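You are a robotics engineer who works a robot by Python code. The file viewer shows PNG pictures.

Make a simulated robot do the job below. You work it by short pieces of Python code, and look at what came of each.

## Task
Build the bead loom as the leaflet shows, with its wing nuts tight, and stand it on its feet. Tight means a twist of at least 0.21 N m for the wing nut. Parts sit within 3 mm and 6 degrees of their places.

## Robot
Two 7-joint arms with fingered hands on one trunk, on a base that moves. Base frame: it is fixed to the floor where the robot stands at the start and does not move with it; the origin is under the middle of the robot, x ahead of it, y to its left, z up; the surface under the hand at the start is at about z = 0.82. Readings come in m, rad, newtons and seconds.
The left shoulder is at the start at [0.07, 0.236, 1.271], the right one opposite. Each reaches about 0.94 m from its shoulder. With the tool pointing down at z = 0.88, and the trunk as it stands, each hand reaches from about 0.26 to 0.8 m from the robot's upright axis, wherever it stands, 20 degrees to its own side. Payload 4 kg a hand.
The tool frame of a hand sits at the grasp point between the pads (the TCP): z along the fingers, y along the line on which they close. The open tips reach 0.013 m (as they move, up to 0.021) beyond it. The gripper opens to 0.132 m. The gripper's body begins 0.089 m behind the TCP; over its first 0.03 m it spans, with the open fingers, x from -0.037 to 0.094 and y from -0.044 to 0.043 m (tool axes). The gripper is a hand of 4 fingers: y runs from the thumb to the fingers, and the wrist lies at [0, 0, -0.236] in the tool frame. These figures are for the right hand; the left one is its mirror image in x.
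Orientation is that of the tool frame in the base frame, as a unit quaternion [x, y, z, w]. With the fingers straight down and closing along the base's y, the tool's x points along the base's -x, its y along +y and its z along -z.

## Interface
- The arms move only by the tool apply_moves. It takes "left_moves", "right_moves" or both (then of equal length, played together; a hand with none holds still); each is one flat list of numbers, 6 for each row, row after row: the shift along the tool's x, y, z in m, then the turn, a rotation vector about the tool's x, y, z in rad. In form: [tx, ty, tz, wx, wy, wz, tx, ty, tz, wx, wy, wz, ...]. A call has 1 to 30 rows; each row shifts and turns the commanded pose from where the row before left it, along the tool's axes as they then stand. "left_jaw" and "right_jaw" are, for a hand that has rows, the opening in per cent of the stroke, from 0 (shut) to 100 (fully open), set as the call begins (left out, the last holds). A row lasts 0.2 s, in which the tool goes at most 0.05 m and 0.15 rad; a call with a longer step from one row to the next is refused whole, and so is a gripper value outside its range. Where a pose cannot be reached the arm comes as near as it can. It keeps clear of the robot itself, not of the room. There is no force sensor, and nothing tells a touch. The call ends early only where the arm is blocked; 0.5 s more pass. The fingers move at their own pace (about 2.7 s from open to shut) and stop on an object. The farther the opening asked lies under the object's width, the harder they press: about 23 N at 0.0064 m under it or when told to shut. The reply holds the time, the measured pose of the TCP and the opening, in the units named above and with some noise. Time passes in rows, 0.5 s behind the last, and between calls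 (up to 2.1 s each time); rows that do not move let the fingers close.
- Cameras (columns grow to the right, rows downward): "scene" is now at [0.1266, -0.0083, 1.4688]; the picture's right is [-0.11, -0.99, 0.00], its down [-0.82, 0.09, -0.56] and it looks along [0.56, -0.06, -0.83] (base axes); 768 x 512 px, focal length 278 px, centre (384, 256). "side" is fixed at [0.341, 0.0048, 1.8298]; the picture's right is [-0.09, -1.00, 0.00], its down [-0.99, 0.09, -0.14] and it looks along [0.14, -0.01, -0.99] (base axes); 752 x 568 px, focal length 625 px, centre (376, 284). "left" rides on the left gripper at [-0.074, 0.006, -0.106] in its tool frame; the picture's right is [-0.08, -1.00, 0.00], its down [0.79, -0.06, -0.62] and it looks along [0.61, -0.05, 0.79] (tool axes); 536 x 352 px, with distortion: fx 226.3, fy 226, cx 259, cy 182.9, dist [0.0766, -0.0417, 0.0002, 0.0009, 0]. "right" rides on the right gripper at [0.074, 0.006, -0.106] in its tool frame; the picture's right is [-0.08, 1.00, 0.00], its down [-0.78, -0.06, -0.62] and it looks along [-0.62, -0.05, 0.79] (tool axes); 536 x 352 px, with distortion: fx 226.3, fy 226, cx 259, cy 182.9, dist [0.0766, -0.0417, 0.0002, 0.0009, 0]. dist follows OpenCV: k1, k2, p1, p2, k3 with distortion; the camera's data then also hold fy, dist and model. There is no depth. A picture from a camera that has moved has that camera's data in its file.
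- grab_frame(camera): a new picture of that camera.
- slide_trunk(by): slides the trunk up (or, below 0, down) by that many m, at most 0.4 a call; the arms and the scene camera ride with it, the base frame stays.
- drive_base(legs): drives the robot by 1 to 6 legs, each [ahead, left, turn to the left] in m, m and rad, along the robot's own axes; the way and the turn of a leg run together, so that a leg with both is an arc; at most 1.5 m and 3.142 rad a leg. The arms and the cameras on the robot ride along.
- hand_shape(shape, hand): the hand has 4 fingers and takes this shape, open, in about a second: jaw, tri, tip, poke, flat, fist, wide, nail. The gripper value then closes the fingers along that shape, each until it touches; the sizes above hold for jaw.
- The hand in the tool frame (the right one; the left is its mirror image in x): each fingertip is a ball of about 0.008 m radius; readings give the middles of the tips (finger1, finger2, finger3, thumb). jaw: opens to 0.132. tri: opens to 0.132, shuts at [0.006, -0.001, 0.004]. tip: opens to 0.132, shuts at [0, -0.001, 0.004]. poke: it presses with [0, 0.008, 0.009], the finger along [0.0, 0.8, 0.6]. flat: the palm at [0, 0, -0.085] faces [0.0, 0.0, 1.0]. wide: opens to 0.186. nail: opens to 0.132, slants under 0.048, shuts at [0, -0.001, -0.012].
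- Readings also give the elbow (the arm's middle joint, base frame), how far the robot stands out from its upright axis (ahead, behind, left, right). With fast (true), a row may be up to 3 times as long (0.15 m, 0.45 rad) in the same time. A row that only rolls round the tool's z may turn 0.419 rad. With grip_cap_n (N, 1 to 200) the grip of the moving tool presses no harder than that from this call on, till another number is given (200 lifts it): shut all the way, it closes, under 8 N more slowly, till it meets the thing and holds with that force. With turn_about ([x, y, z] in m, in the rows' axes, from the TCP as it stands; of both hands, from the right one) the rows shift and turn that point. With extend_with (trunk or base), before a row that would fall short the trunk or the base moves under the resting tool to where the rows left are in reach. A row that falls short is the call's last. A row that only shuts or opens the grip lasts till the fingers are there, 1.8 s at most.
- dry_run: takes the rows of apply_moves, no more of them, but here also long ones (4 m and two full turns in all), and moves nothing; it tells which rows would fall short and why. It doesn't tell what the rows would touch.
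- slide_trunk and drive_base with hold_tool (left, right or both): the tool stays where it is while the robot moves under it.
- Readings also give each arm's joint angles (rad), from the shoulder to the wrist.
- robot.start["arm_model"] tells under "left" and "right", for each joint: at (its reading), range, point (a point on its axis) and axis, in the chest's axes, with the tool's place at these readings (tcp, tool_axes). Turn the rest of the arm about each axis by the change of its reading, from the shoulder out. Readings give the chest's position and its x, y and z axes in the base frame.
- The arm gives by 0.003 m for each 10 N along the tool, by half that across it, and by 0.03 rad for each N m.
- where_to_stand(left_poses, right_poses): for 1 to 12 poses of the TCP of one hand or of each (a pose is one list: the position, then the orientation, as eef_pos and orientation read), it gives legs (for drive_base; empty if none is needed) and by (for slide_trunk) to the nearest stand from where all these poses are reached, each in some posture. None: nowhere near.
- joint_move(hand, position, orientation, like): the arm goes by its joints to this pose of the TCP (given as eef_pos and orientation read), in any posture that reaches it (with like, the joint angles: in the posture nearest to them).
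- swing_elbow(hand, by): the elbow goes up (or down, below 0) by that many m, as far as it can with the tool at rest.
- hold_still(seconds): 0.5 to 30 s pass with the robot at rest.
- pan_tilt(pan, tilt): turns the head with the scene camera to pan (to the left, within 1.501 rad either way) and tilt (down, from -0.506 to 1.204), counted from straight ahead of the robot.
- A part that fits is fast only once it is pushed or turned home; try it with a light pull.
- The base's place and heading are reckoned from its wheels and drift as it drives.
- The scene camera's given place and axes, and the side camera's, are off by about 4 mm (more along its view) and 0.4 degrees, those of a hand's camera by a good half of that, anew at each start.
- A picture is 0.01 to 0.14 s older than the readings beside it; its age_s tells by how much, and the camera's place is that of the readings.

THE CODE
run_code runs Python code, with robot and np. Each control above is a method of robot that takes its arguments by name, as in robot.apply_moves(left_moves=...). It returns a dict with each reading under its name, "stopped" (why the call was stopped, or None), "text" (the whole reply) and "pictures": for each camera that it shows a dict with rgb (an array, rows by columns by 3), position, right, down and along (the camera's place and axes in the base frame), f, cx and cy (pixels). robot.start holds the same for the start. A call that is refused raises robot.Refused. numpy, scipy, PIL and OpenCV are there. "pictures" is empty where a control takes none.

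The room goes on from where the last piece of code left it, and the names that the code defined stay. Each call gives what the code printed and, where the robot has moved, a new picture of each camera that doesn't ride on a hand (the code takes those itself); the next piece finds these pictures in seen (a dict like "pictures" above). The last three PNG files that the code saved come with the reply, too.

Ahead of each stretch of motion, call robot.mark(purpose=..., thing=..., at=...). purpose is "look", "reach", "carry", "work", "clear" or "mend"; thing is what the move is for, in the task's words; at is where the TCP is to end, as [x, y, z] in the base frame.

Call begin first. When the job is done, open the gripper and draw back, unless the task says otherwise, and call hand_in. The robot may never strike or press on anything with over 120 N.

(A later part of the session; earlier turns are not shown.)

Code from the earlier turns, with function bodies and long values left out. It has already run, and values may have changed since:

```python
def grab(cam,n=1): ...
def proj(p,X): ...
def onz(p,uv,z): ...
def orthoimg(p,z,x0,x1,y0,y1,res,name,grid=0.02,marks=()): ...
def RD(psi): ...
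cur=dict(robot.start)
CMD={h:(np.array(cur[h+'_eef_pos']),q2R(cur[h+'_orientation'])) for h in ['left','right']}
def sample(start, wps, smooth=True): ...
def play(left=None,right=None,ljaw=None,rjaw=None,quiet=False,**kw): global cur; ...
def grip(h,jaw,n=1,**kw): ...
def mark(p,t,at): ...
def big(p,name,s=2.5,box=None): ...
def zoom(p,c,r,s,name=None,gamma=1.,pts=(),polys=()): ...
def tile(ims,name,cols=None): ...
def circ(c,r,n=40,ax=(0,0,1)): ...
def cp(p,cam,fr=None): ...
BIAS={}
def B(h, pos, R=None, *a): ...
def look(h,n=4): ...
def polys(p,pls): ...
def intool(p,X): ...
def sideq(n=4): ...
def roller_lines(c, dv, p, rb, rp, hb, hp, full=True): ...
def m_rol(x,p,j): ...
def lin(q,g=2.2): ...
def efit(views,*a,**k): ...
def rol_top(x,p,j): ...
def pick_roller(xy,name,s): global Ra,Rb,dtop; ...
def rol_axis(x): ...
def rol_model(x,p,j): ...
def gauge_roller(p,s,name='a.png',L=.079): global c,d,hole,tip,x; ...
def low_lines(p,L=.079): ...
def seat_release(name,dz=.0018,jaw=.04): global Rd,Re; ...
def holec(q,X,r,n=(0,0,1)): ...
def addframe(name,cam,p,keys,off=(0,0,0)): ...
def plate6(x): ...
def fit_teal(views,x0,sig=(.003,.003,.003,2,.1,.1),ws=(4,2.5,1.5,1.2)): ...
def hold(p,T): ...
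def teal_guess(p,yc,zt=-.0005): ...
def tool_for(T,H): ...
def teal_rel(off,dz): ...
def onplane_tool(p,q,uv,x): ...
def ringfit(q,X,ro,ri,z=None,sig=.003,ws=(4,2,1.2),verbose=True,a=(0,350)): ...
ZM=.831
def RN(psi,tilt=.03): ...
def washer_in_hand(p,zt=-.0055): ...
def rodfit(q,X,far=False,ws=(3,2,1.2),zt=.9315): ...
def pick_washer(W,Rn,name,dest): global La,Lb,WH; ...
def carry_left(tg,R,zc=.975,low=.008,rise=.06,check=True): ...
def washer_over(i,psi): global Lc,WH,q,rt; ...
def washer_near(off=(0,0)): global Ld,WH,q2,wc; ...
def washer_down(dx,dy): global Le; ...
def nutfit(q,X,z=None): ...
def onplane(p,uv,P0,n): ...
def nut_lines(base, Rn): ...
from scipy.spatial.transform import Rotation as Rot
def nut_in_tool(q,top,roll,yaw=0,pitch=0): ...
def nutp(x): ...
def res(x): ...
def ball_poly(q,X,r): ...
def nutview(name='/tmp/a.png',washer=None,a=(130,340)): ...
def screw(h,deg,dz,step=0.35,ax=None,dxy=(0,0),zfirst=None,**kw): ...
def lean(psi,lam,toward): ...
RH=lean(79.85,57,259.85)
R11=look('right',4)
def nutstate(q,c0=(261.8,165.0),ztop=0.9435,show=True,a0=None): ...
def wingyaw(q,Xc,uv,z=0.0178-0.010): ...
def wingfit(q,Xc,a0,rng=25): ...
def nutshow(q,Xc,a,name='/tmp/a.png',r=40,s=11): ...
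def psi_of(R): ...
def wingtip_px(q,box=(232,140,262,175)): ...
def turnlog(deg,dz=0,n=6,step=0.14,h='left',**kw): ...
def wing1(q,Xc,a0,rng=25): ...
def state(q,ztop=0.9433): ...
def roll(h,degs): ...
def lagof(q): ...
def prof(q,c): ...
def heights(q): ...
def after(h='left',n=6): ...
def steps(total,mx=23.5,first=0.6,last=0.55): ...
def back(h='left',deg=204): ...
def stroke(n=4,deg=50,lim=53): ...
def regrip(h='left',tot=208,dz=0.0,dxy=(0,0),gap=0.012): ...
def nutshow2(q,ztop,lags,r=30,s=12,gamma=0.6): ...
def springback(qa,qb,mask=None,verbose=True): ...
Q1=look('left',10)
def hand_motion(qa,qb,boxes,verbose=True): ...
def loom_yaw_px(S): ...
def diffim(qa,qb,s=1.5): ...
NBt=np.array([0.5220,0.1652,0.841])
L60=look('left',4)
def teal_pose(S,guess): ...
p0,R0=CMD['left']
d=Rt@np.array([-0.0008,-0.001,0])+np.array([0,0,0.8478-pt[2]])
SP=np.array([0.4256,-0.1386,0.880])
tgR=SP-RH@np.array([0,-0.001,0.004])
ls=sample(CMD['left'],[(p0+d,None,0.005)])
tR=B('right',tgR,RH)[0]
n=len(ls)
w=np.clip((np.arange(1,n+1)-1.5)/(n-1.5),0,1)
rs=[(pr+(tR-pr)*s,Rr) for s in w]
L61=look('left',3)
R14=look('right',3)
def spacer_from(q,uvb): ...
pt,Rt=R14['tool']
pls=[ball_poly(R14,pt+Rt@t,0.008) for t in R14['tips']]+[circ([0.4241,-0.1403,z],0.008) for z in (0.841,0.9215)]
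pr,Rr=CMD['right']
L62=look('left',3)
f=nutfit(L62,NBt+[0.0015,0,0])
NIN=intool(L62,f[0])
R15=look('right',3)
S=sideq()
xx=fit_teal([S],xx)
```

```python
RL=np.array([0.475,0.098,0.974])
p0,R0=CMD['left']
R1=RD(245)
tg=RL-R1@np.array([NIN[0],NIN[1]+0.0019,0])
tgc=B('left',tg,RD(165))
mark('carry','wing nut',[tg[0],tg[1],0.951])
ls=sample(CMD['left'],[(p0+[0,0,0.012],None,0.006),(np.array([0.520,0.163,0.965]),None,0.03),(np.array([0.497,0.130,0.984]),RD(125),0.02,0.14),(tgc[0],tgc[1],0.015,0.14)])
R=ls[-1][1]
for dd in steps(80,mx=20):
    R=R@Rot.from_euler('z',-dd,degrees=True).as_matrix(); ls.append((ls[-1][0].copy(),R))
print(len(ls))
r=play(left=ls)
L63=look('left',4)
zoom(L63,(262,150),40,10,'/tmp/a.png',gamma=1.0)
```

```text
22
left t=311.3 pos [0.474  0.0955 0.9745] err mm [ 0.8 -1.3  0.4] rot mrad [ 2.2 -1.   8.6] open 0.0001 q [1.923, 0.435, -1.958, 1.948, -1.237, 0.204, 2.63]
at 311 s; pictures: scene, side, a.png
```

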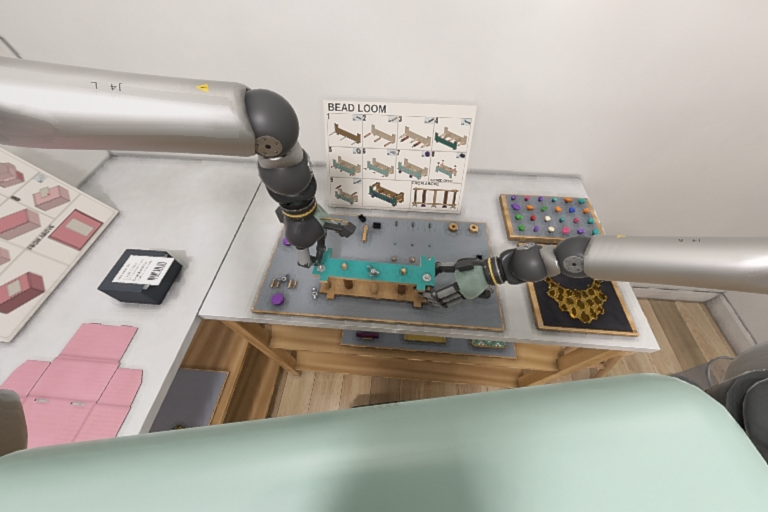

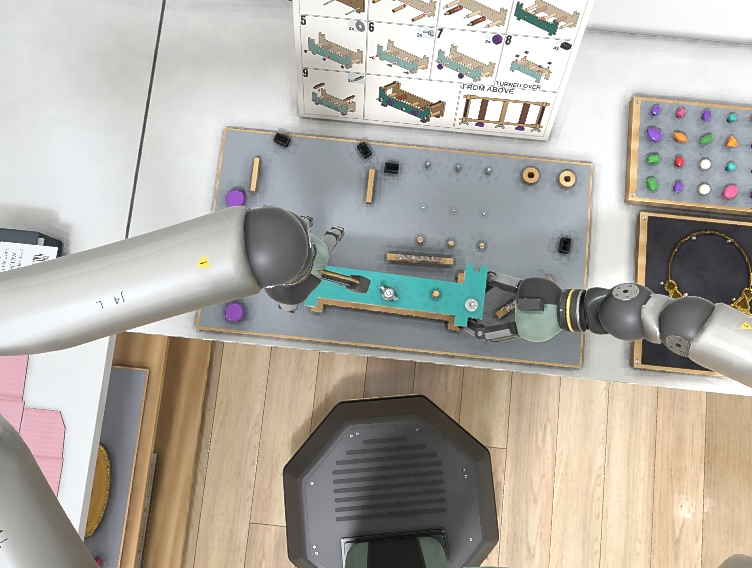

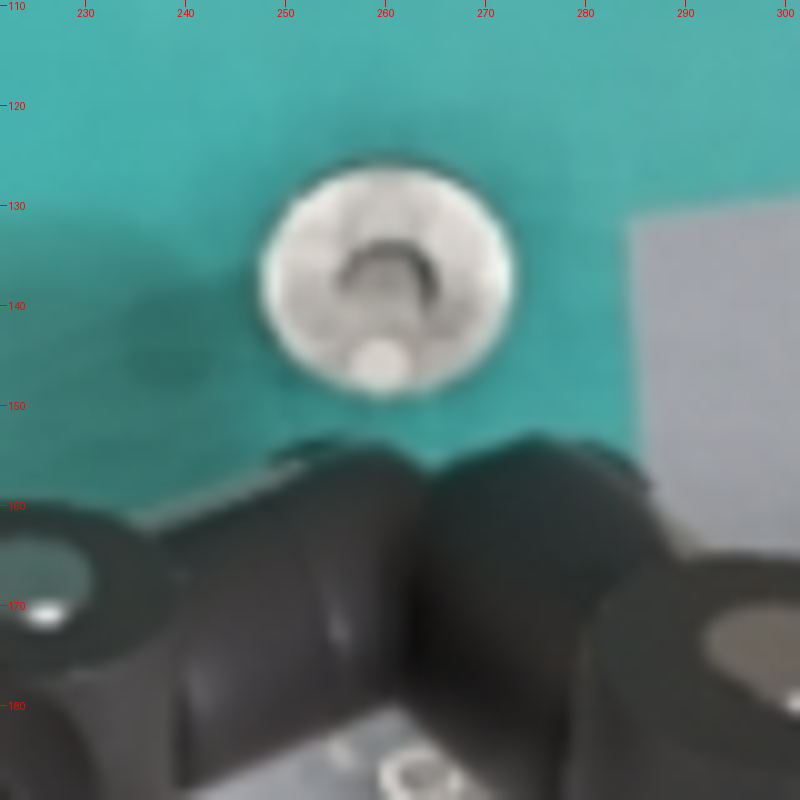

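```python
big(L63,'/tmp/b.png',2)
S=sideq(); Sc=cp(grab('scene',6),'scene')
tile([zoom(S,(295,300),30,12),zoom(Sc,(312,290),20,18)],'/tmp/a.png',2)
print(onz(S,(295,306),0.84),onz(Sc,(314,293),0.84))
```

```text
[0.4541 0.1265 0.84  ] [0.4599 0.132  0.84  ]
at 311 s; pictures: b.png, a.png
```

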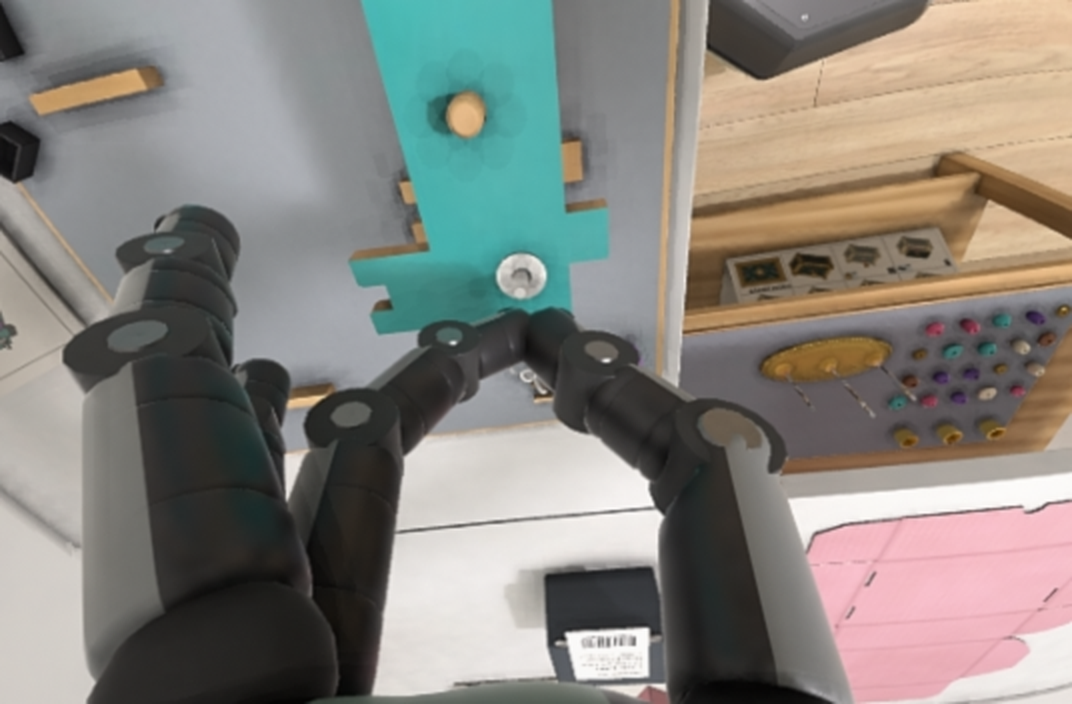

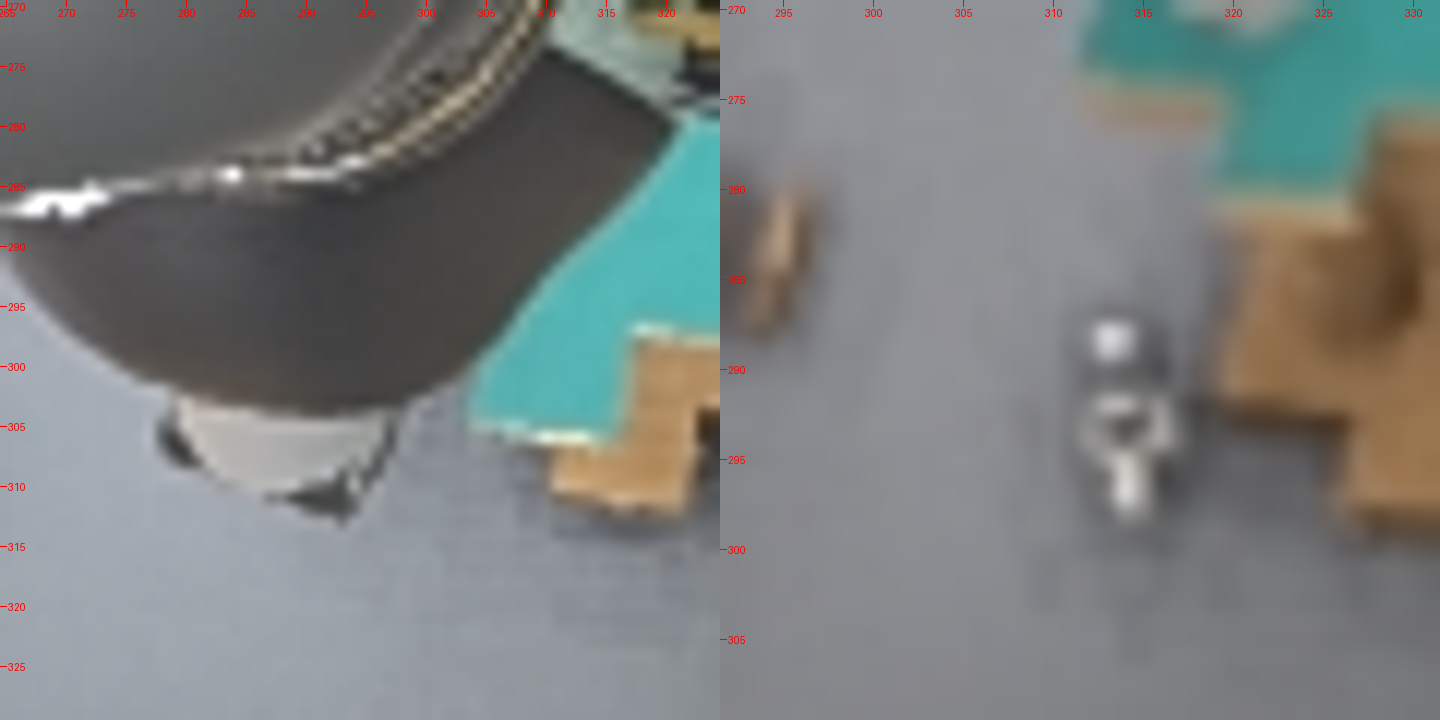

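```python
c=onz(Sc,(314.1,293.1),0.841); w1=onz(Sc,(313.2,288.4),0.849); w2=onz(Sc,(314.1,296.4),0.849)
print(c,w1,w2,np.degrees(np.arctan2(*(w1-w2)[[1,0]])))
print('teal corner',onz(Sc,(311.6,274.2),0.931),'wood corner',onz(Sc,(319.3,291.3),0.841))
print(cur['text'])
m=robot.start['arm_model']['left']; print(list(m.keys()))
```

```text
[0.4591 0.1315 0.841 ] [0.4684 0.1324 0.849 ] [0.4456 0.1294 0.849 ] 7.428831532117262
teal corner [0.4601 0.1185 0.931 ] wood corner [0.4628 0.1185 0.841 ]
t: 311.3
left_eef_pos: [0.474, 0.0955, 0.9745]
left_orientation: [0.841, 0.541, 0.001, 0.0]
left_opening: 0.0001
left_shape: tip
left_fingertips: [[-0.0232, 0.0803, 0.0037], [0.0001, 0.0032, 0.0053], [0.022, 0.0782, 0.0033], [-0.0005, -0.007, 0.0027]]
left_joint angles: [1.923, 0.435, -1.958, 1.948, -1.237, 0.204, 2.63]
left_elbow: [0.3823, 0.3555, 1.3715]
right_eef_pos: [0.4257, -0.1384, 0.8822]
right_orientation: [-0.565, 0.673, 0.306, 0.366]
right_opening: 0.0062
right_shape: jaw
right_fingertips: [[0.0235, 0.0115, 0.0065], [0.0001, 0.0124, 0.0057], [-0.0228, 0.011, 0.0052], [-0.0005, -0.0133, 0.0038]]
right_joint angles: [1.408, 1.227, -2.128, 2.049, -0.18, 0.302, -0.698]
right_elbow: [0.2039, -0.5544, 1.2321]
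left joints allow a turn about the tool's z of: [5.76, -0.349]
trunk travel left (down, up): [-0.75, 0.19]
robot x, y, heading: [0.0014, 0.0018, 0.002]
stands out: [0.567, 0.288, 0.427, 0.633]
chest position: [0.0053, -0.0013, 1.272]
chest axes: [[1.0, 0.0, -0.0033], [0.0, 1.0, 0.0009], [0.0033, -0.0009, 1.0]]
head pan, tilt: [-0.112, 0.97]
['at', 'range', 'point', 'axis', 'slides', 'tcp', 'tool_axes']
at 311 s; pictures: none, as the robot has not moved
```

```python
def ontool(q,uv,x):
    pt,Rt=q['tool']; return intool(q,onplane(q,uv,pt+Rt[:,0]*x,Rt[:,0]))
for nm,q_,pts in (('shut',L63,[(225,168),(175,207),(300,175),(365,213)]),('open44',L60,[(171,167),(122,214),(342,180),(410,228)]),('gap13',Q1,None)):
    if pts: print(nm,[ (ontool(q_,uv,-0.010)*1e3).round(0) for uv in pts])
print('spare',[ (ontool(L63,uv,-0.033)*1e3).round(0) for uv in [(82,122),(68,168)]])
big(Q1,'/tmp/a.png',2)
```

```text
shut [array([-10.,  18., -14.]), array([-10.,  33., -43.]), array([-10., -19., -16.]), array([-10., -42., -40.])]
open44 [array([-10.,  43., -16.]), array([-10.,  51., -47.]), array([-10., -39., -18.]), array([-10., -57., -47.])]
spare [array([-33.,  69., -23.]), array([-33.,  56., -52.])]
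at 311 s; pictures: a.png
```

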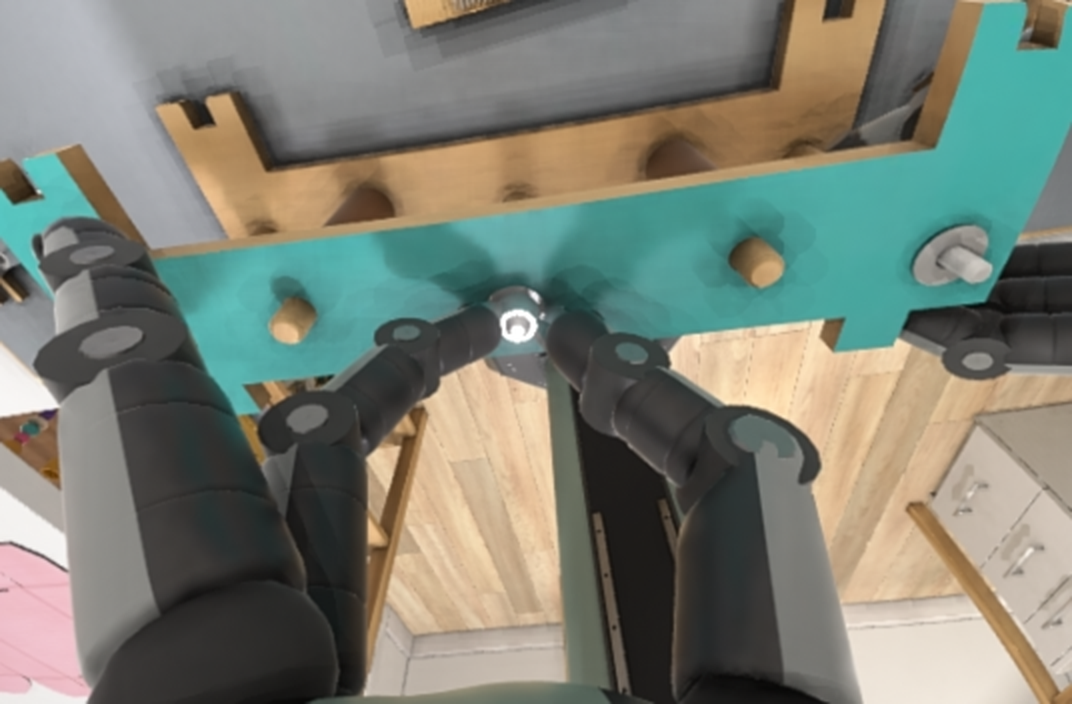

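```python
def hand_pts(h='left',gap=0.012,shape_='tip',spare=0.078):
    """spheres (x,y,z,r) in the tool frame"""
    s=(gap+0.006)/0.05
    L=lambda a,b:np.array(a)*(1-s)+np.array(b)*s
    F=[(L((3.2,5.3),(30,4.7)),8),(L((18,-14),(43,-16)),10),(L((33,-43),(51,-47)),11.5),(np.array((24,-92.)),11.5)]
    Th=[(L((-7,3),(-32,3.7)),8.8),(L((-19,-16),(-39,-18)),11),(L((-42,-40),(-57,-47)),12.5),(np.array((-30,-92.)),13)]
    t=(spare-0.078)/0.025
    M=lambda a,b:np.array(a)*(1-t)+np.array(b)*t
    Sp=[(M((78,4),(103,-12)),8),(M((69,-23),(88,-35)),10),(M((56,-52),(66,-58)),11.5),(np.array((24,-92.)),11.5)]
    out=[]
    def chain(C,x):
        for (a,ra),(b,rb) in zip(C[:-1],C[1:]):
            for k in np.linspace(0,1,7): p=a*(1-k)+b*k; out.append((x,p[0],p[1],ra*(1-k)+rb*k))
    chain(F,0); chain(Th,0)
    for x in (-23,23): chain(Sp if shape_=='tip' else F,x)
    for x in np.linspace(-33,33,7):
        for y in np.linspace(-40,40,7):
            for z in (-93,-110,-130): out.append((x,y,z,4))
    for x in (-45,-60,-75,-90):
        for y in (-12,6,22):
            for z in (-93,-115): out.append((x,y,z,4))
    for x in (45,60):
        for y in (-12,12):
            for z in (-124,-150): out.append((x,y,z,4))
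    for z in np.arange(-150,-300,-20): out.append((0,0,z,48))
    out=np.array(out,float)*1e-3
    if h=='right': out[:,0]*=-1
    return out
def box_d(P,c,R,hs):
    q=np.abs((P-c)@R)-hs; return np.linalg.norm(np.maximum(q,0),axis=1)+np.minimum(q.max(axis=1),0)
def cyl_d(P,c,ax,r,hl):
    d=P-c; a=d@ax; rad=np.linalg.norm(d-np.outer(a,ax),axis=1); q=np.c_[rad-r,np.abs(a)-hl]
    return np.linalg.norm(np.maximum(q,0),axis=1)+np.minimum(q.max(axis=1),0)
def loom_parts(o,Rl,nuts=(0,1,2),knobs=False,feet=False):
    """o: middle rod at the wood's outer face; Rl columns u,v,w (w from wood to teal)"""
    ob=[]
    def bx(n,u0,u1,v0,v1,w0,w1): ob.append((n,lambda P,c=o+Rl@np.array([u0+u1,v0+v1,w0+w1])*5e-4,hs=np.array([u1-u0,v1-v0,w1-w0])*5e-4:box_d(P,c,Rl,hs)))
    def cy(n,u,v,r,w0,w1): ob.append((n,lambda P,c=o+Rl@np.array([u,v,(w0+w1)/2])*1e-3,r=r*1e-3,hl=(w1-w0)*5e-4:cyl_d(P,c,Rl[:,2],r,hl)))
    for n,w0 in (('wood',0),('teal',90)):
        bx(n,-140,140,-18,30,w0,w0+10)
        for s in (1,-1):
            a,b=sorted((s*107.5,s*140)); bx(n+' post',a,b,30,60,w0,w0+10)
            a,b=sorted((s*101,s*119)); bx(n+' tab',a,b,-32,-18,w0,w0+10)
    for i,u in enumerate((-122,0,122)):
        cy('spacer%d'%i,u,0,8,10,90); cy('rod%d'%i,u,0,3,100,112)
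        if i in nuts: cy('nut%d'%i,u,0,16.3,100,119)
    for u in (-68,68):
        cy('roller',u,8,10.7,10,90); cy('pin',u,8,15.5 if knobs else 5,100,116 if knobs else 111)
    return ob
def loomR(yaw):
    v=np.array([np.cos(np.radians(yaw)),np.sin(np.radians(yaw)),0]); return np.c_[np.cross(v,[0,0,1]),v,[0,0,1.]]
def clear(h,p,R,obs,n=5,**k):
    H=hand_pts(h,**k); P=p+H[:,:3]@R.T; res=[]
    for nm,f in obs:
        d=f(P)-H[:,3]; i=np.argmin(d); res.append((round(d[i]*1e3,1),nm,(H[i,:3]*1e3).round().tolist()))
    return sorted(res)[:n]
UP=np.array([0,0,1.])
MAT=[('mat',lambda P:P[:,2]-ZM)]
def cylo(n,x,y,r,hgt): return (n,lambda P:cyl_d(P,np.array([x,y,ZM+hgt/2]),UP,r,hgt/2))
OBS=loom_parts(np.array([0.4488,-0.0211,ZM]),loomR(-12.5),nuts=(1,))+MAT+[cylo('knob',0.452,0.224,0.0155,0.014),cylo('nutC',0.512,0.2145,0.0165,0.0185)]
ND=np.array([0.459,0.1315,0.841]); wd_=np.array([np.cos(np.radians(7)),np.sin(np.radians(7)),0])
def pinchpose(N,wang,lam,tilt=7,r=0.012,z=0.0125):
    w=np.array([np.cos(np.radians(wang)),np.sin(np.radians(wang)),0])
    R=Rot.from_rotvec(np.cross(UP,-w)*np.radians(lam)).as_matrix()@RN(wang,np.radians(tilt))
    C=np.array([N[0],N[1],N[2]-0.010+z])-r*w
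    return C-R@np.array([0,-0.0012,0.0042]),R
for lam in (0,20,25,30,35):
    p,R=pinchpose(ND,7,lam); print(lam,clear('left',p,R,OBS,gap=0.014))
```

```text
0 [(np.float64(-15.2), 'teal tab', [0.0, -33.0, -84.0]), (np.float64(-10.7), 'teal', [0.0, -33.0, -84.0]), (np.float64(-4.2), 'rod0', [-22.0, -27.0, -93.0]), (np.float64(0.4), 'knob', [-23.0, 78.0, 4.0]), (np.float64(2.2), 'wood', [0.0, -19.0, -0.0])]
20 [(np.float64(1.5), 'teal tab', [0.0, -36.0, -76.0]), (np.float64(2.0), 'wood tab', [0.0, -20.0, -3.0]), (np.float64(2.1), 'wood', [0.0, -17.0, 3.0]), (np.float64(2.7), 'mat', [0.0, -17.0, 3.0]), (np.float64(6.0), 'teal', [-33.0, -40.0, -93.0])]
25 [(np.float64(1.8), 'wood tab', [0.0, -20.0, -3.0]), (np.float64(2.0), 'wood', [0.0, -17.0, 3.0]), (np.float64(2.8), 'mat', [0.0, -17.0, 3.0]), (np.float64(5.6), 'teal tab', [-22.0, -40.0, -93.0]), (np.float64(8.4), 'teal', [-33.0, -40.0, -93.0])]
30 [(np.float64(1.5), 'mat', [23.0, 78.0, 4.0]), (np.float64(1.5), 'wood tab', [0.0, -20.0, -3.0]), (np.float64(2.0), 'wood', [0.0, -17.0, 3.0]), (np.float64(7.2), 'teal tab', [-33.0, -40.0, -93.0]), (np.float64(10.5), 'knob', [-23.0, 78.0, 4.0])]
35 [(np.float64(-0.6), 'mat', [23.0, 78.0, 4.0]), (np.float64(1.1), 'wood tab', [0.0, -22.0, -7.0]), (np.float64(1.9), 'wood', [0.0, -17.0, 3.0]), (np.float64(11.3), 'teal tab', [-33.0, -40.0, -93.0]), (np.float64(11.8), 'knob', [-23.0, 78.0, 4.0])]
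at 311 s; pictures: none, as the robot has not moved
```

```python
uax=loomR(-12.5)[:,0]
oL=np.array([0.4488,-0.0211,ZM])+0.015*uax
OBS=loom_parts(oL,loomR(-12.5),nuts=(1,))+MAT+[cylo('knob',0.452,0.224,0.0155,0.014),cylo('nutC',0.512,0.2145,0.0165,0.0185)]
pP,RP=pinchpose(ND,7,25)
hov=pP+np.array([-0.004,0,0.024])
ls=roll('left',steps(-190,last=0.4))
w1=(np.array([0.445,0.135,0.965]),Rot.from_rotvec(np.cross(UP,-wd_)*np.radians(10)).as_matrix()@RN(25,0.05),0.03,0.14)
ls+=sample(ls[-1],[w1,B('left',hov,RP,0.022,0.14)])
print(len(ls),min((clear('left',p,R,OBS,1,gap=0.016)[0] for p,R in ls)))
pr,Rr=CMD['right']; n=len(ls)
rs=[(pr+0.015*uax*min(1,(i+1)/6),Rr) for i in range(n)]
mark('mend','wing nut',pP)
r=play(left=ls,right=rs,ljaw=0.016)
L64=look('left',4)
big(L64,'/tmp/b.png',2)
zoom(L64,proj(L64,ND),40,10,'/tmp/a.png',gamma=0.8); print(L64['tips'])
```

```text
20 (np.float64(-11.9), 'teal tab', [0.0, -49.0, -43.0])
STOPPED stopped in row 20 (left hand): the arm was blocked; the commanded pose is now the measured one t: 315.6
left_eef_pos: [0.4458, 0.1331, 0.9092]
left_orientation: [-0.105, 0.974, 0.048, 0.194]
left_opening: 0.014
left_shape: tip
left_fingertips: [[-0.023, 0.1029, -0.0121], [0.0004, 0.0144, 0.0044], [0.0234, 0.1027, -0.0117], [-0.0004, -0.0172, 0.004]]
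left_joint angles: [1.967, 0.241, -2.265, 2.265, -1.133, -0.367, -1.0]
left_elbow: [0.3959, 0.2918, 1.3814]
right_eef_pos: [0.4223, -0.1575, 0.8794]
right_orientation: [-0.565, 0.673, 0.306, 0.367]
right_opening: 0.0064
right_shape: jaw
right_fingertips: [[0.0235, 0.0115, 0.0065], [-0.0003, 0.0109, 0.0049], [-0.0234, 0.012, 0.0064], [-0.0005, -0.0133, 0.0038]]
right_joint angles: [1.417, 1.267, -2.133, 2.04, -0.199, 0.344, -0.724]
right_elbow: [0.1958, -0.5592, 1.2304]
left joints allow a turn about the tool's z of: [2.094, -4.014]
right joints allow a turn about the tool's z of: [3.665, -2.269]
trunk travel left (down, up): [-0.75, 0.19]
robot x, y, heading: [0.0015, 0.0017, 0.002]
stands out: [0.491, 0.288, 0.374, 0.638]
chest position: [0.0022, -0.0016, 1.2696]
chest axes: [[1.0, -0.0004, -0.0027], [0.0004, 1.0, 0.0012], [0.0027, -0.0012, 1.0]]
head pan, tilt: [-0.112, 0.97]
stopped in row 20 (left hand): the arm was blocked; the commanded pose is now the measured one
left t=315.6 pos [0.4458 0.1331 0.9092] err mm [ 5.3  3.4 37.7] rot mrad [-63.5  28.4  54.4] open 0.014 q [1.967, 0.241, -2.265, 2.265, -1.133, -0.367, -1.0]
right t=315.6 pos [ 0.4223 -0.1575  0.8794] err mm [-0.9 -4.1 -2.6] rot mrad [-0.  -1.8  0. ] open 0.0064 q [1.417, 1.267, -2.133, 2.04, -0.199, 0.344, -0.724]
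Traceback (most recent call last):
  File "code141", line 14, in <module>
    r=play(left=ls,right=rs,ljaw=0.016)
  File "code6", line 52, in play
    print('STOPPED',r['stopped'],r['text']); status(tuple(seq)); raise RuntimeError('stopped')
                                                                 ^^^^^^^^^^^^^^^^^^^^^^^^^^^^^
RuntimeError: stopped
at 316 s; pictures: scene, side
```

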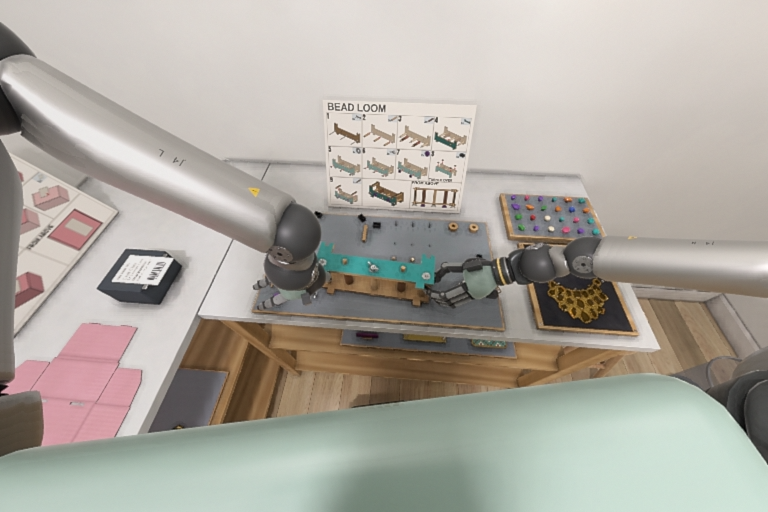

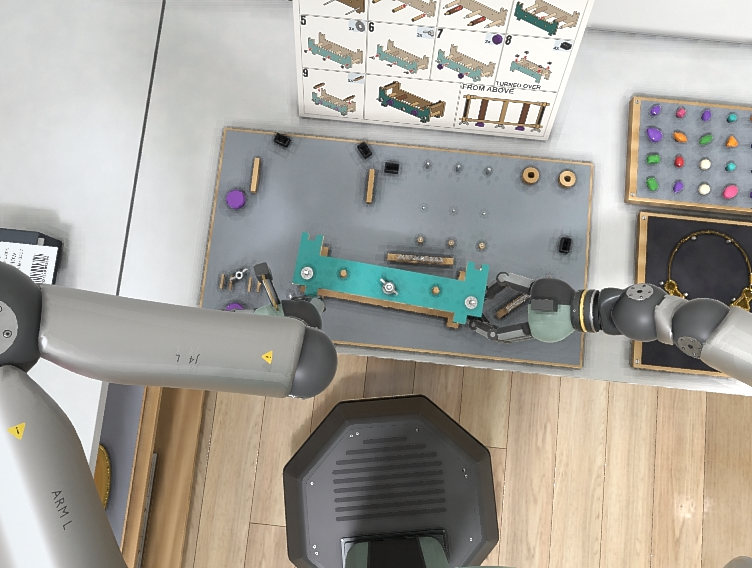

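```python
print(CMD['left'][0],CMD['right'][0])
L64=look('left',4); R16=look('right',4); S=sideq()
big(L64,'/tmp/a.png',2); big(R16,'/tmp/b.png',2)
orthoimg(S,0.93,0.32,0.60,-0.32,0.25,0.00045,'/tmp/c.png')
print(L64['tool'],R16['tool'][0])
```

```text
[0.4405 0.1297 0.8715] [ 0.4232 -0.1534  0.882 ]
(array([0.4457, 0.1336, 0.9091]), array([[-0.902 , -0.2244,  0.3688],
       [-0.187 ,  0.9731,  0.1345],
       [-0.389 ,  0.0523, -0.9197]])) [ 0.4224 -0.1565  0.8799]
at 316 s; pictures: a.png, b.png, c.png
```

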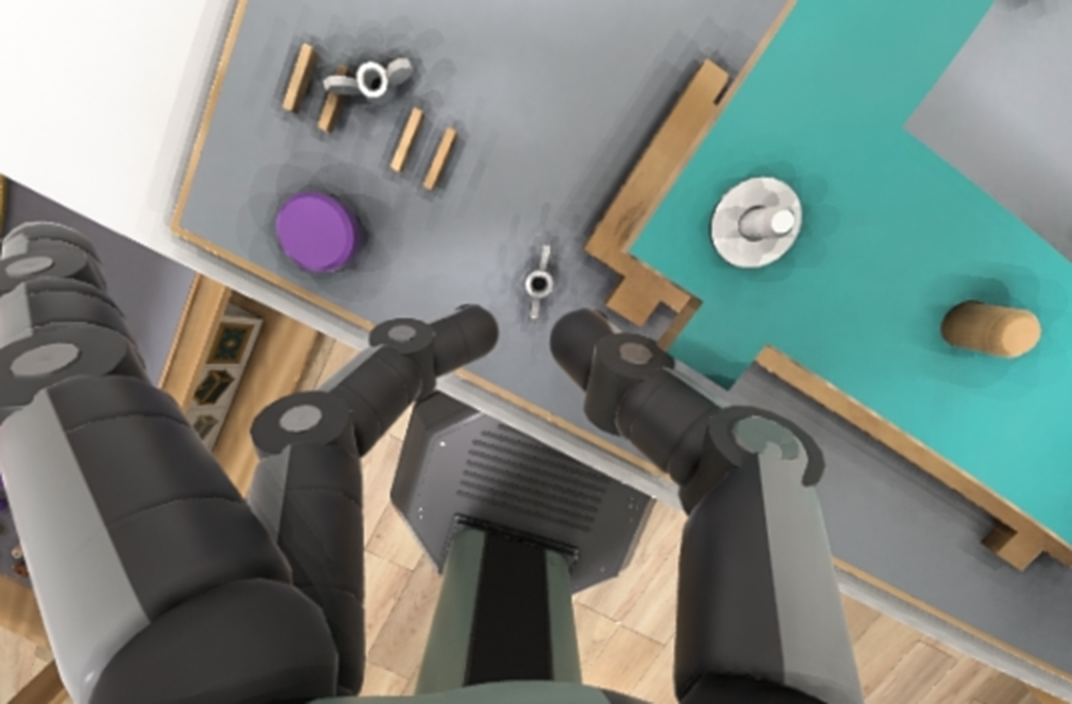

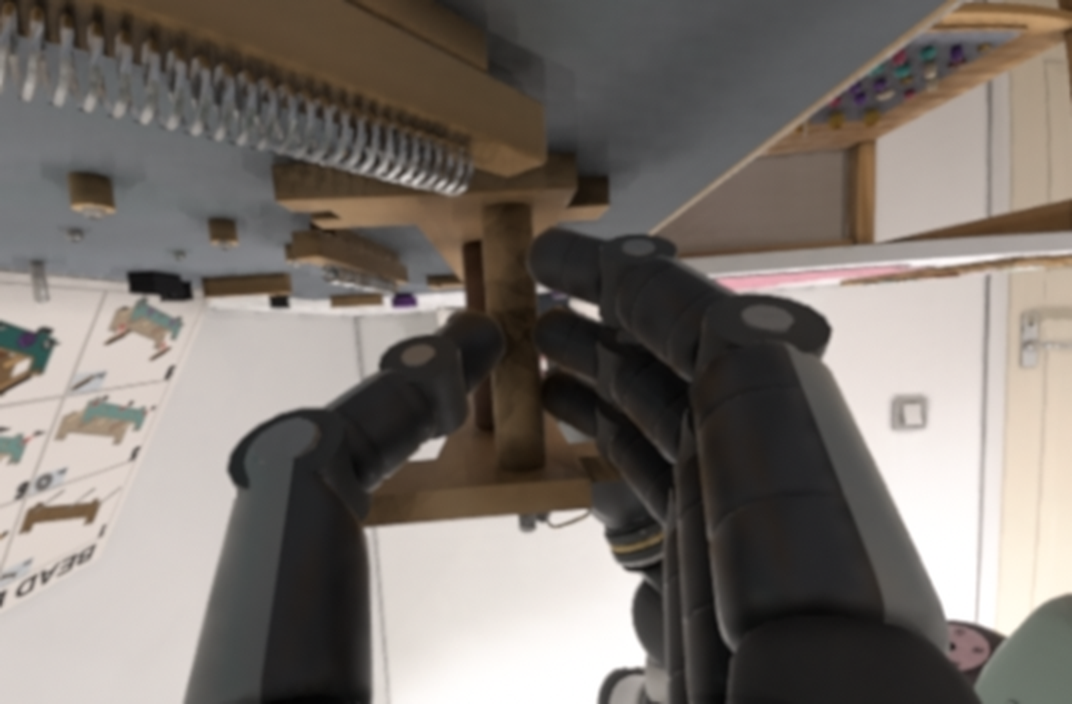

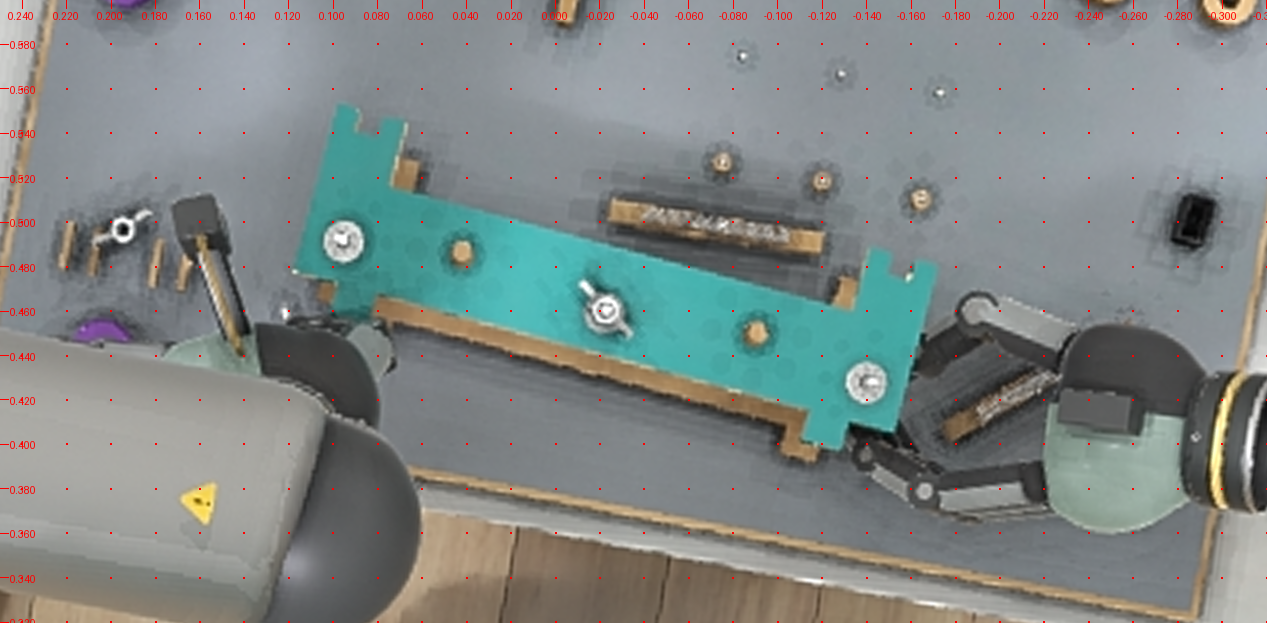

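```python
for h_,q_ in (('left',L64),('right',R16)):
    pe=np.array(cur[h_+'_eef_pos']); Re=Rot.from_quat(cur[h_+'_orientation']).as_matrix()
    CMD[h_]=((pe+q_['tool'][0])/2,q_['tool'][1].copy())
print(BIAS)
xx=fit_teal([S],np.array([0.460,-0.0225,0.9323,-15.2,0,0]))
f=nutfit(L64,onz(L64,(269.5,142),0.841)); ND=f[0]
a=wingfit(L64,ND,7,25); print('nut',ND,'wing',a)
oL=np.array([xx[0]+0.0008,xx[1],ZM]); 
OBS=loom_parts(oL,loomR(xx[3]),nuts=(1,))+MAT+[cylo('knob',0.452,0.224,0.0155,0.014),cylo('nutC',0.512,0.2145,0.0165,0.0185)]
print('now',clear('left',*L64['tool'],OBS,3,gap=0.015,spare=0.103))
for lam in (10,15,20,25):
    p,R=pinchpose(ND,a,lam); print(lam,clear('left',p,R,OBS,4,gap=0.015))
zoom(L64,proj(L64,ND),40,10,'/tmp/a.png',polys=polys(L64,nut_lines(ND-[0,0,0.01],Rot.from_euler('z',a,degrees=True).as_matrix())))
```

```text
{'right': (array([-0.0009,  0.    ,  0.0001]), array([[ 1.    ,  0.0016,  0.0012],
       [-0.0016,  1.    ,  0.0008],
       [-0.0012, -0.0008,  1.    ]])), 'left': (array([ 0.0007,  0.0008, -0.0001]), array([[ 1.    ,  0.0002,  0.0007],
       [-0.0002,  1.    , -0.0011],
       [-0.0007,  0.0011,  1.    ]]))}
efit [  0.4589  -0.0208   0.9335 -15.2674   0.0209  -0.021 ] sd [ 0.09  0.16  0.56 67.94 11.55  7.62] rms px 0.35
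efit [0.4578 0.1303 0.0056 0.0037] sd [0.07 0.07 0.06 0.08] rms px 0.10
nut [0.4578 0.1303 0.841 ] wing 7.0
now [(np.float64(2.6), 'teal tab', [0.0, -38.0, -30.0]), (np.float64(16.3), 'teal', [0.0, -38.0, -30.0]), (np.float64(27.7), 'spacer0', [0.0, -26.0, -13.0])]
10 [(np.float64(2.6), 'mat', [0.0, -18.0, 3.0]), (np.float64(4.2), 'knob', [-23.0, 78.0, 4.0]), (np.float64(4.2), 'teal tab', [-22.0, -40.0, -93.0]), (np.float64(4.6), 'teal', [-33.0, -40.0, -93.0])]
15 [(np.float64(2.6), 'mat', [0.0, -18.0, 3.0]), (np.float64(6.0), 'knob', [-23.0, 78.0, 4.0]), (np.float64(6.4), 'teal tab', [-33.0, -40.0, -93.0]), (np.float64(6.4), 'wood tab', [0.0, -19.0, -0.0])]
20 [(np.float64(2.7), 'mat', [0.0, -18.0, 3.0]), (np.float64(6.5), 'wood tab', [0.0, -19.0, -0.0]), (np.float64(7.6), 'knob', [-23.0, 78.0, 4.0]), (np.float64(8.4), 'teal tab', [-33.0, -40.0, -93.0])]
25 [(np.float64(2.7), 'mat', [0.0, -18.0, 3.0]), (np.float64(6.6), 'wood tab', [0.0, -19.0, -0.0]), (np.float64(9.1), 'knob', [-23.0, 78.0, 4.0]), (np.float64(13.1), 'teal tab', [-33.0, -40.0, -93.0])]
at 316 s; pictures: a.png
```

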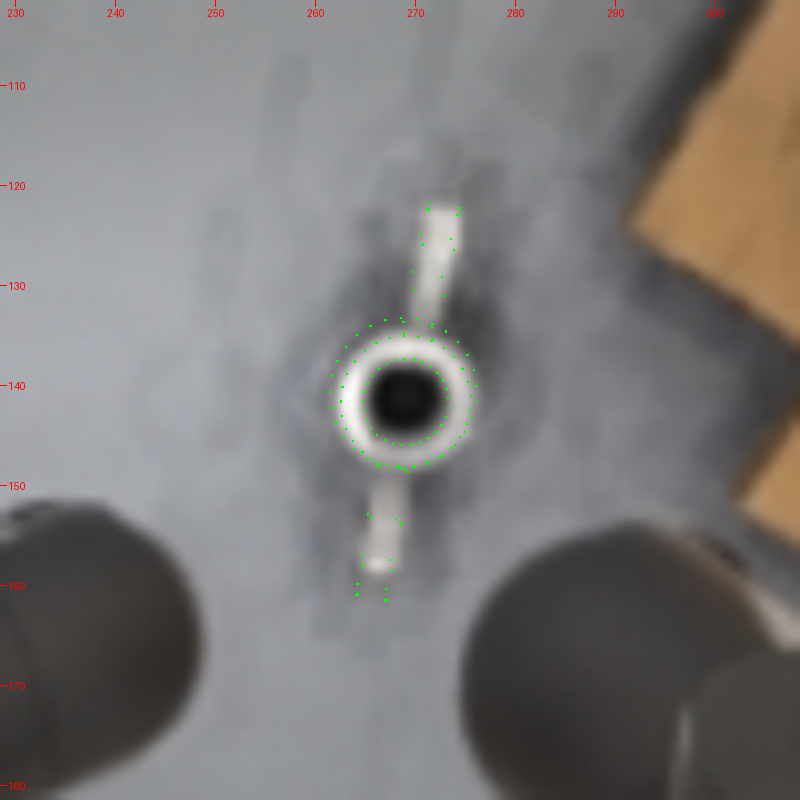

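```python
def gate(h,ls,obs,lim=3.0,skip=('mat',),**k):
    worst=None
    prev=CMD[h]
    for p,R in ls:
        for s in (0.5,1.0):
            pp=prev[0]*(1-s)+p*s
            c=clear(h,pp,R,[o for o in obs if o[0] not in skip],1,**k)[0]
            if worst is None or c[0]<worst[0]: worst=c
        prev=(p,R)
    print('rows',len(ls),'worst',worst)
    assert worst[0]>=lim, 'path not clear'
def pinchpose(N,wang,lam,tilt=7,r=0.012,z=0.0125):
    w=np.array([np.cos(np.radians(wang)),np.sin(np.radians(wang)),0])
    R=Rot.from_rotvec(np.cross(UP,-w)*np.radians(lam)).as_matrix()@RN(wang,np.radians(tilt))
    C=np.array([N[0],N[1],N[2]-0.010+z])-r*w
    return C-R@np.array([0,-0.0018,0.0042]),R
pP,RP=pinchpose(ND,7,20)
hov=pP+np.array([-0.007,0,0.019])
p0,R0=CMD['left']
ls=sample(CMD['left'],[(p0+[-0.020,0.008,0.001],None,0.012),(hov+[-0.014,0.006,0.02],RP,0.014,0.06),B('left',hov,RP,0.012)])
gate('left',ls[1:],OBS,lim=3.0,gap=0.015,spare=0.103)
mark('mend','wing nut',pP)
r=play(left=ls)
L65=look('left',4)
f=nutfit(L65,ND); a=wingfit(L65,f[0],7,25); print(f[0],a,L65['tool'][0],L65['tips'])
zoom(L65,(262,150),45,9,'/tmp/a.png',polys=polys(L65,nut_lines(f[0]-[0,0,0.01],Rot.from_euler('z',a,degrees=True).as_matrix())))
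```

```text
rows 7 worst (np.float64(11.9), 'teal tab', [0.0, -38.0, -30.0])
left t=317.8 pos [0.4362 0.1298 0.8659] err mm [-0.4  0.7 -0.8] rot mrad [5.3 3.3 3.6] open 0.0151 q [1.829, 0.211, -2.257, 2.176, -1.175, -0.387, -1.091]
efit [0.4584 0.1293 0.0055 0.0037] sd [0.05 0.05 0.05 0.06] rms px 0.13
[0.4584 0.1293 0.841 ] 7.0 [0.4366 0.1297 0.8666] [[-0.023   0.1029 -0.0121]
 [ 0.0004  0.0144  0.0044]
 [ 0.0234  0.1027 -0.0117]
 [-0.0003 -0.0173  0.0027]]
at 318 s; pictures: scene, side, a.png
```

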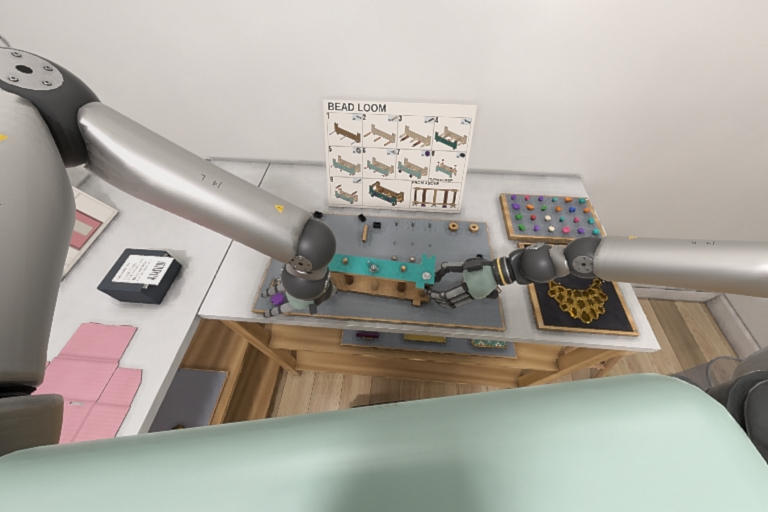

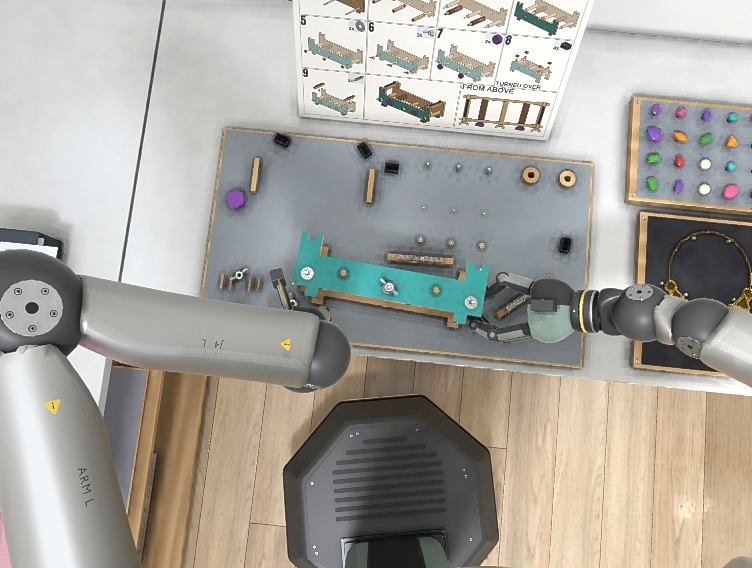

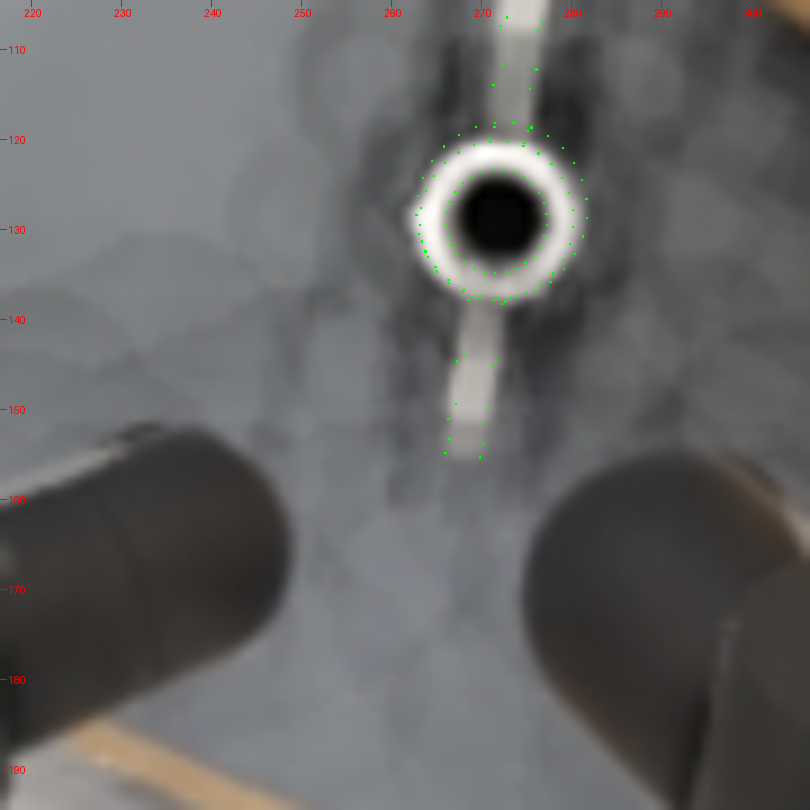

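```python
pP,RP=pinchpose(f[0],7,20)
d=pP-L65['tool'][0]; print(d)
p0,R0=CMD['left']
ls=sample(CMD['left'],[(p0+d,None,0.005)])
gate('left',ls,OBS,lim=3.0,gap=0.015,spare=0.103)
r=play(left=ls)
L66=look('left',4)
f=nutfit(L66,f[0]); a=wingfit(L66,f[0],7,25); w_=np.array([np.cos(np.radians(a)),np.sin(np.radians(a)),0])
print(f[0],a,L66['tool'][0],'pinch point in tool',intool(L66,f[0]-0.012*w_+[0,0,0.0025]))
zoom(L66,(262,155),45,9,'/tmp/a.png',polys=polys(L66,nut_lines(f[0]-[0,0,0.01],Rot.from_euler('z',a,degrees=True).as_matrix())))
```

```text
[ 0.0083 -0.0008 -0.019 ]
rows 6 worst (np.float64(5.7), 'wood tab', [0.0, -19.0, -0.0])
left t=319.4 pos [0.4459 0.1274 0.847 ] err mm [ 1.  -1.  -0.7] rot mrad [5.3 3.3 3.6] open 0.0154 q [1.785, 0.208, -2.278, 2.115, -1.145, -0.414, -1.14]
efit [0.4588 0.1295 0.0055 0.0035] sd [0.06 0.05 0.05 0.06] rms px 0.19
[0.4588 0.1295 0.841 ] 7.0 [0.4456 0.1286 0.848 ] pinch point in tool [ 0.0004 -0.0013  0.0045]
at 319 s; pictures: scene, side, a.png
```

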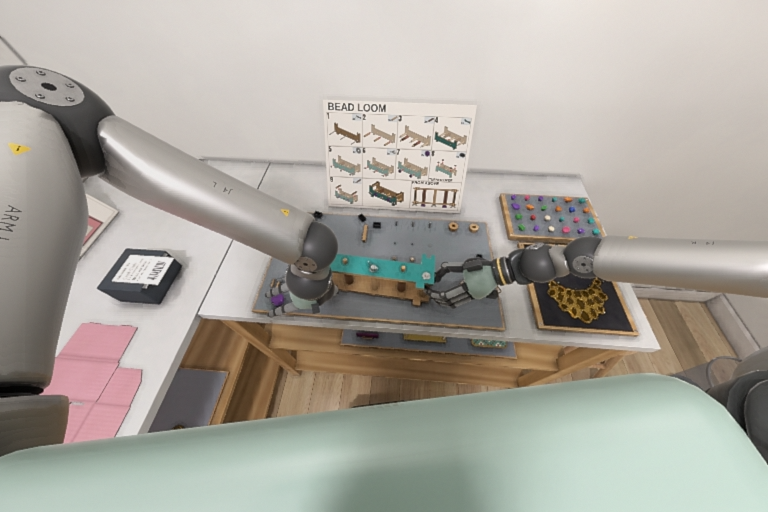

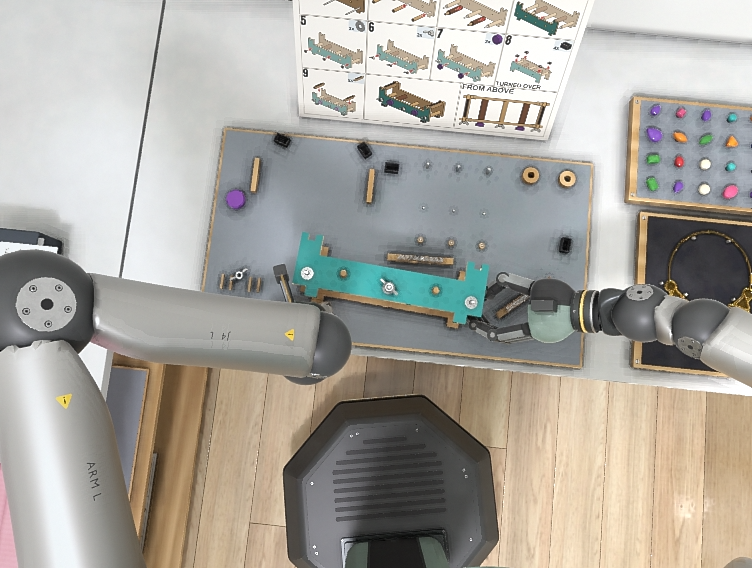

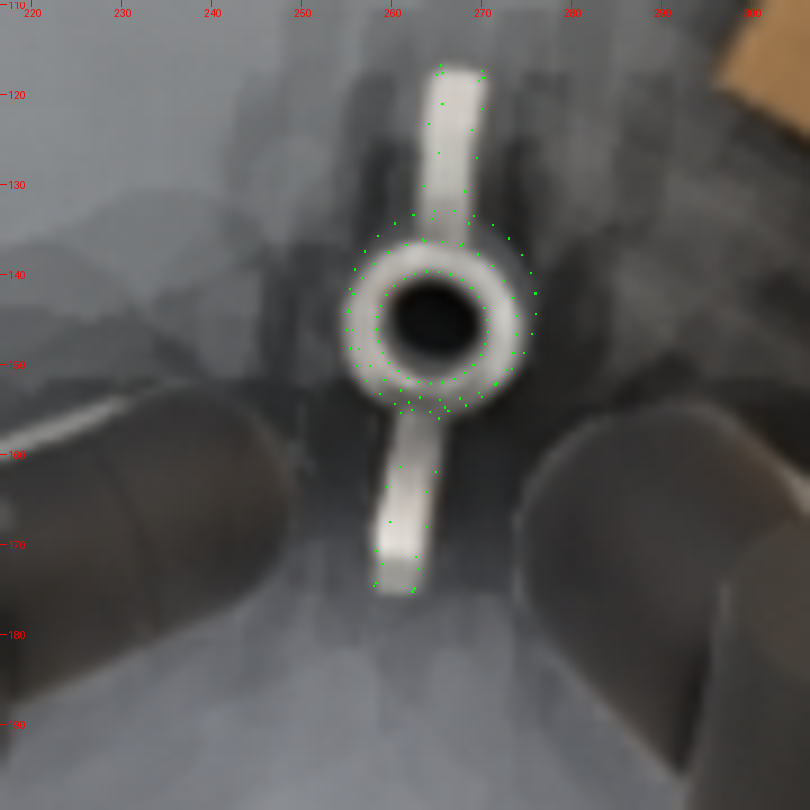

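```python
p0,R0=CMD['left']
r=play(left=[(p0+0.0008*w_,R0)]*4,ljaw=0.0,grip_cap_n=8)
L67=look('left',4); print(L67['tips'])
zoom(L67,(262,150),45,9,'/tmp/a.png')
```

```text
left t=321.4 pos [0.4458 0.1278 0.8468] err mm [ 0.1 -0.7 -0.9] rot mrad [5.4 1.3 3.5] open 0.0 q [1.785, 0.206, -2.278, 2.117, -1.147, -0.414, -1.138]
[[-0.0231  0.0873 -0.0021]
 [-0.0004  0.0072  0.0047]
 [ 0.0229  0.0906 -0.003 ]
 [-0.0002 -0.0103  0.0038]]
at 321 s; pictures: scene, side, a.png
```

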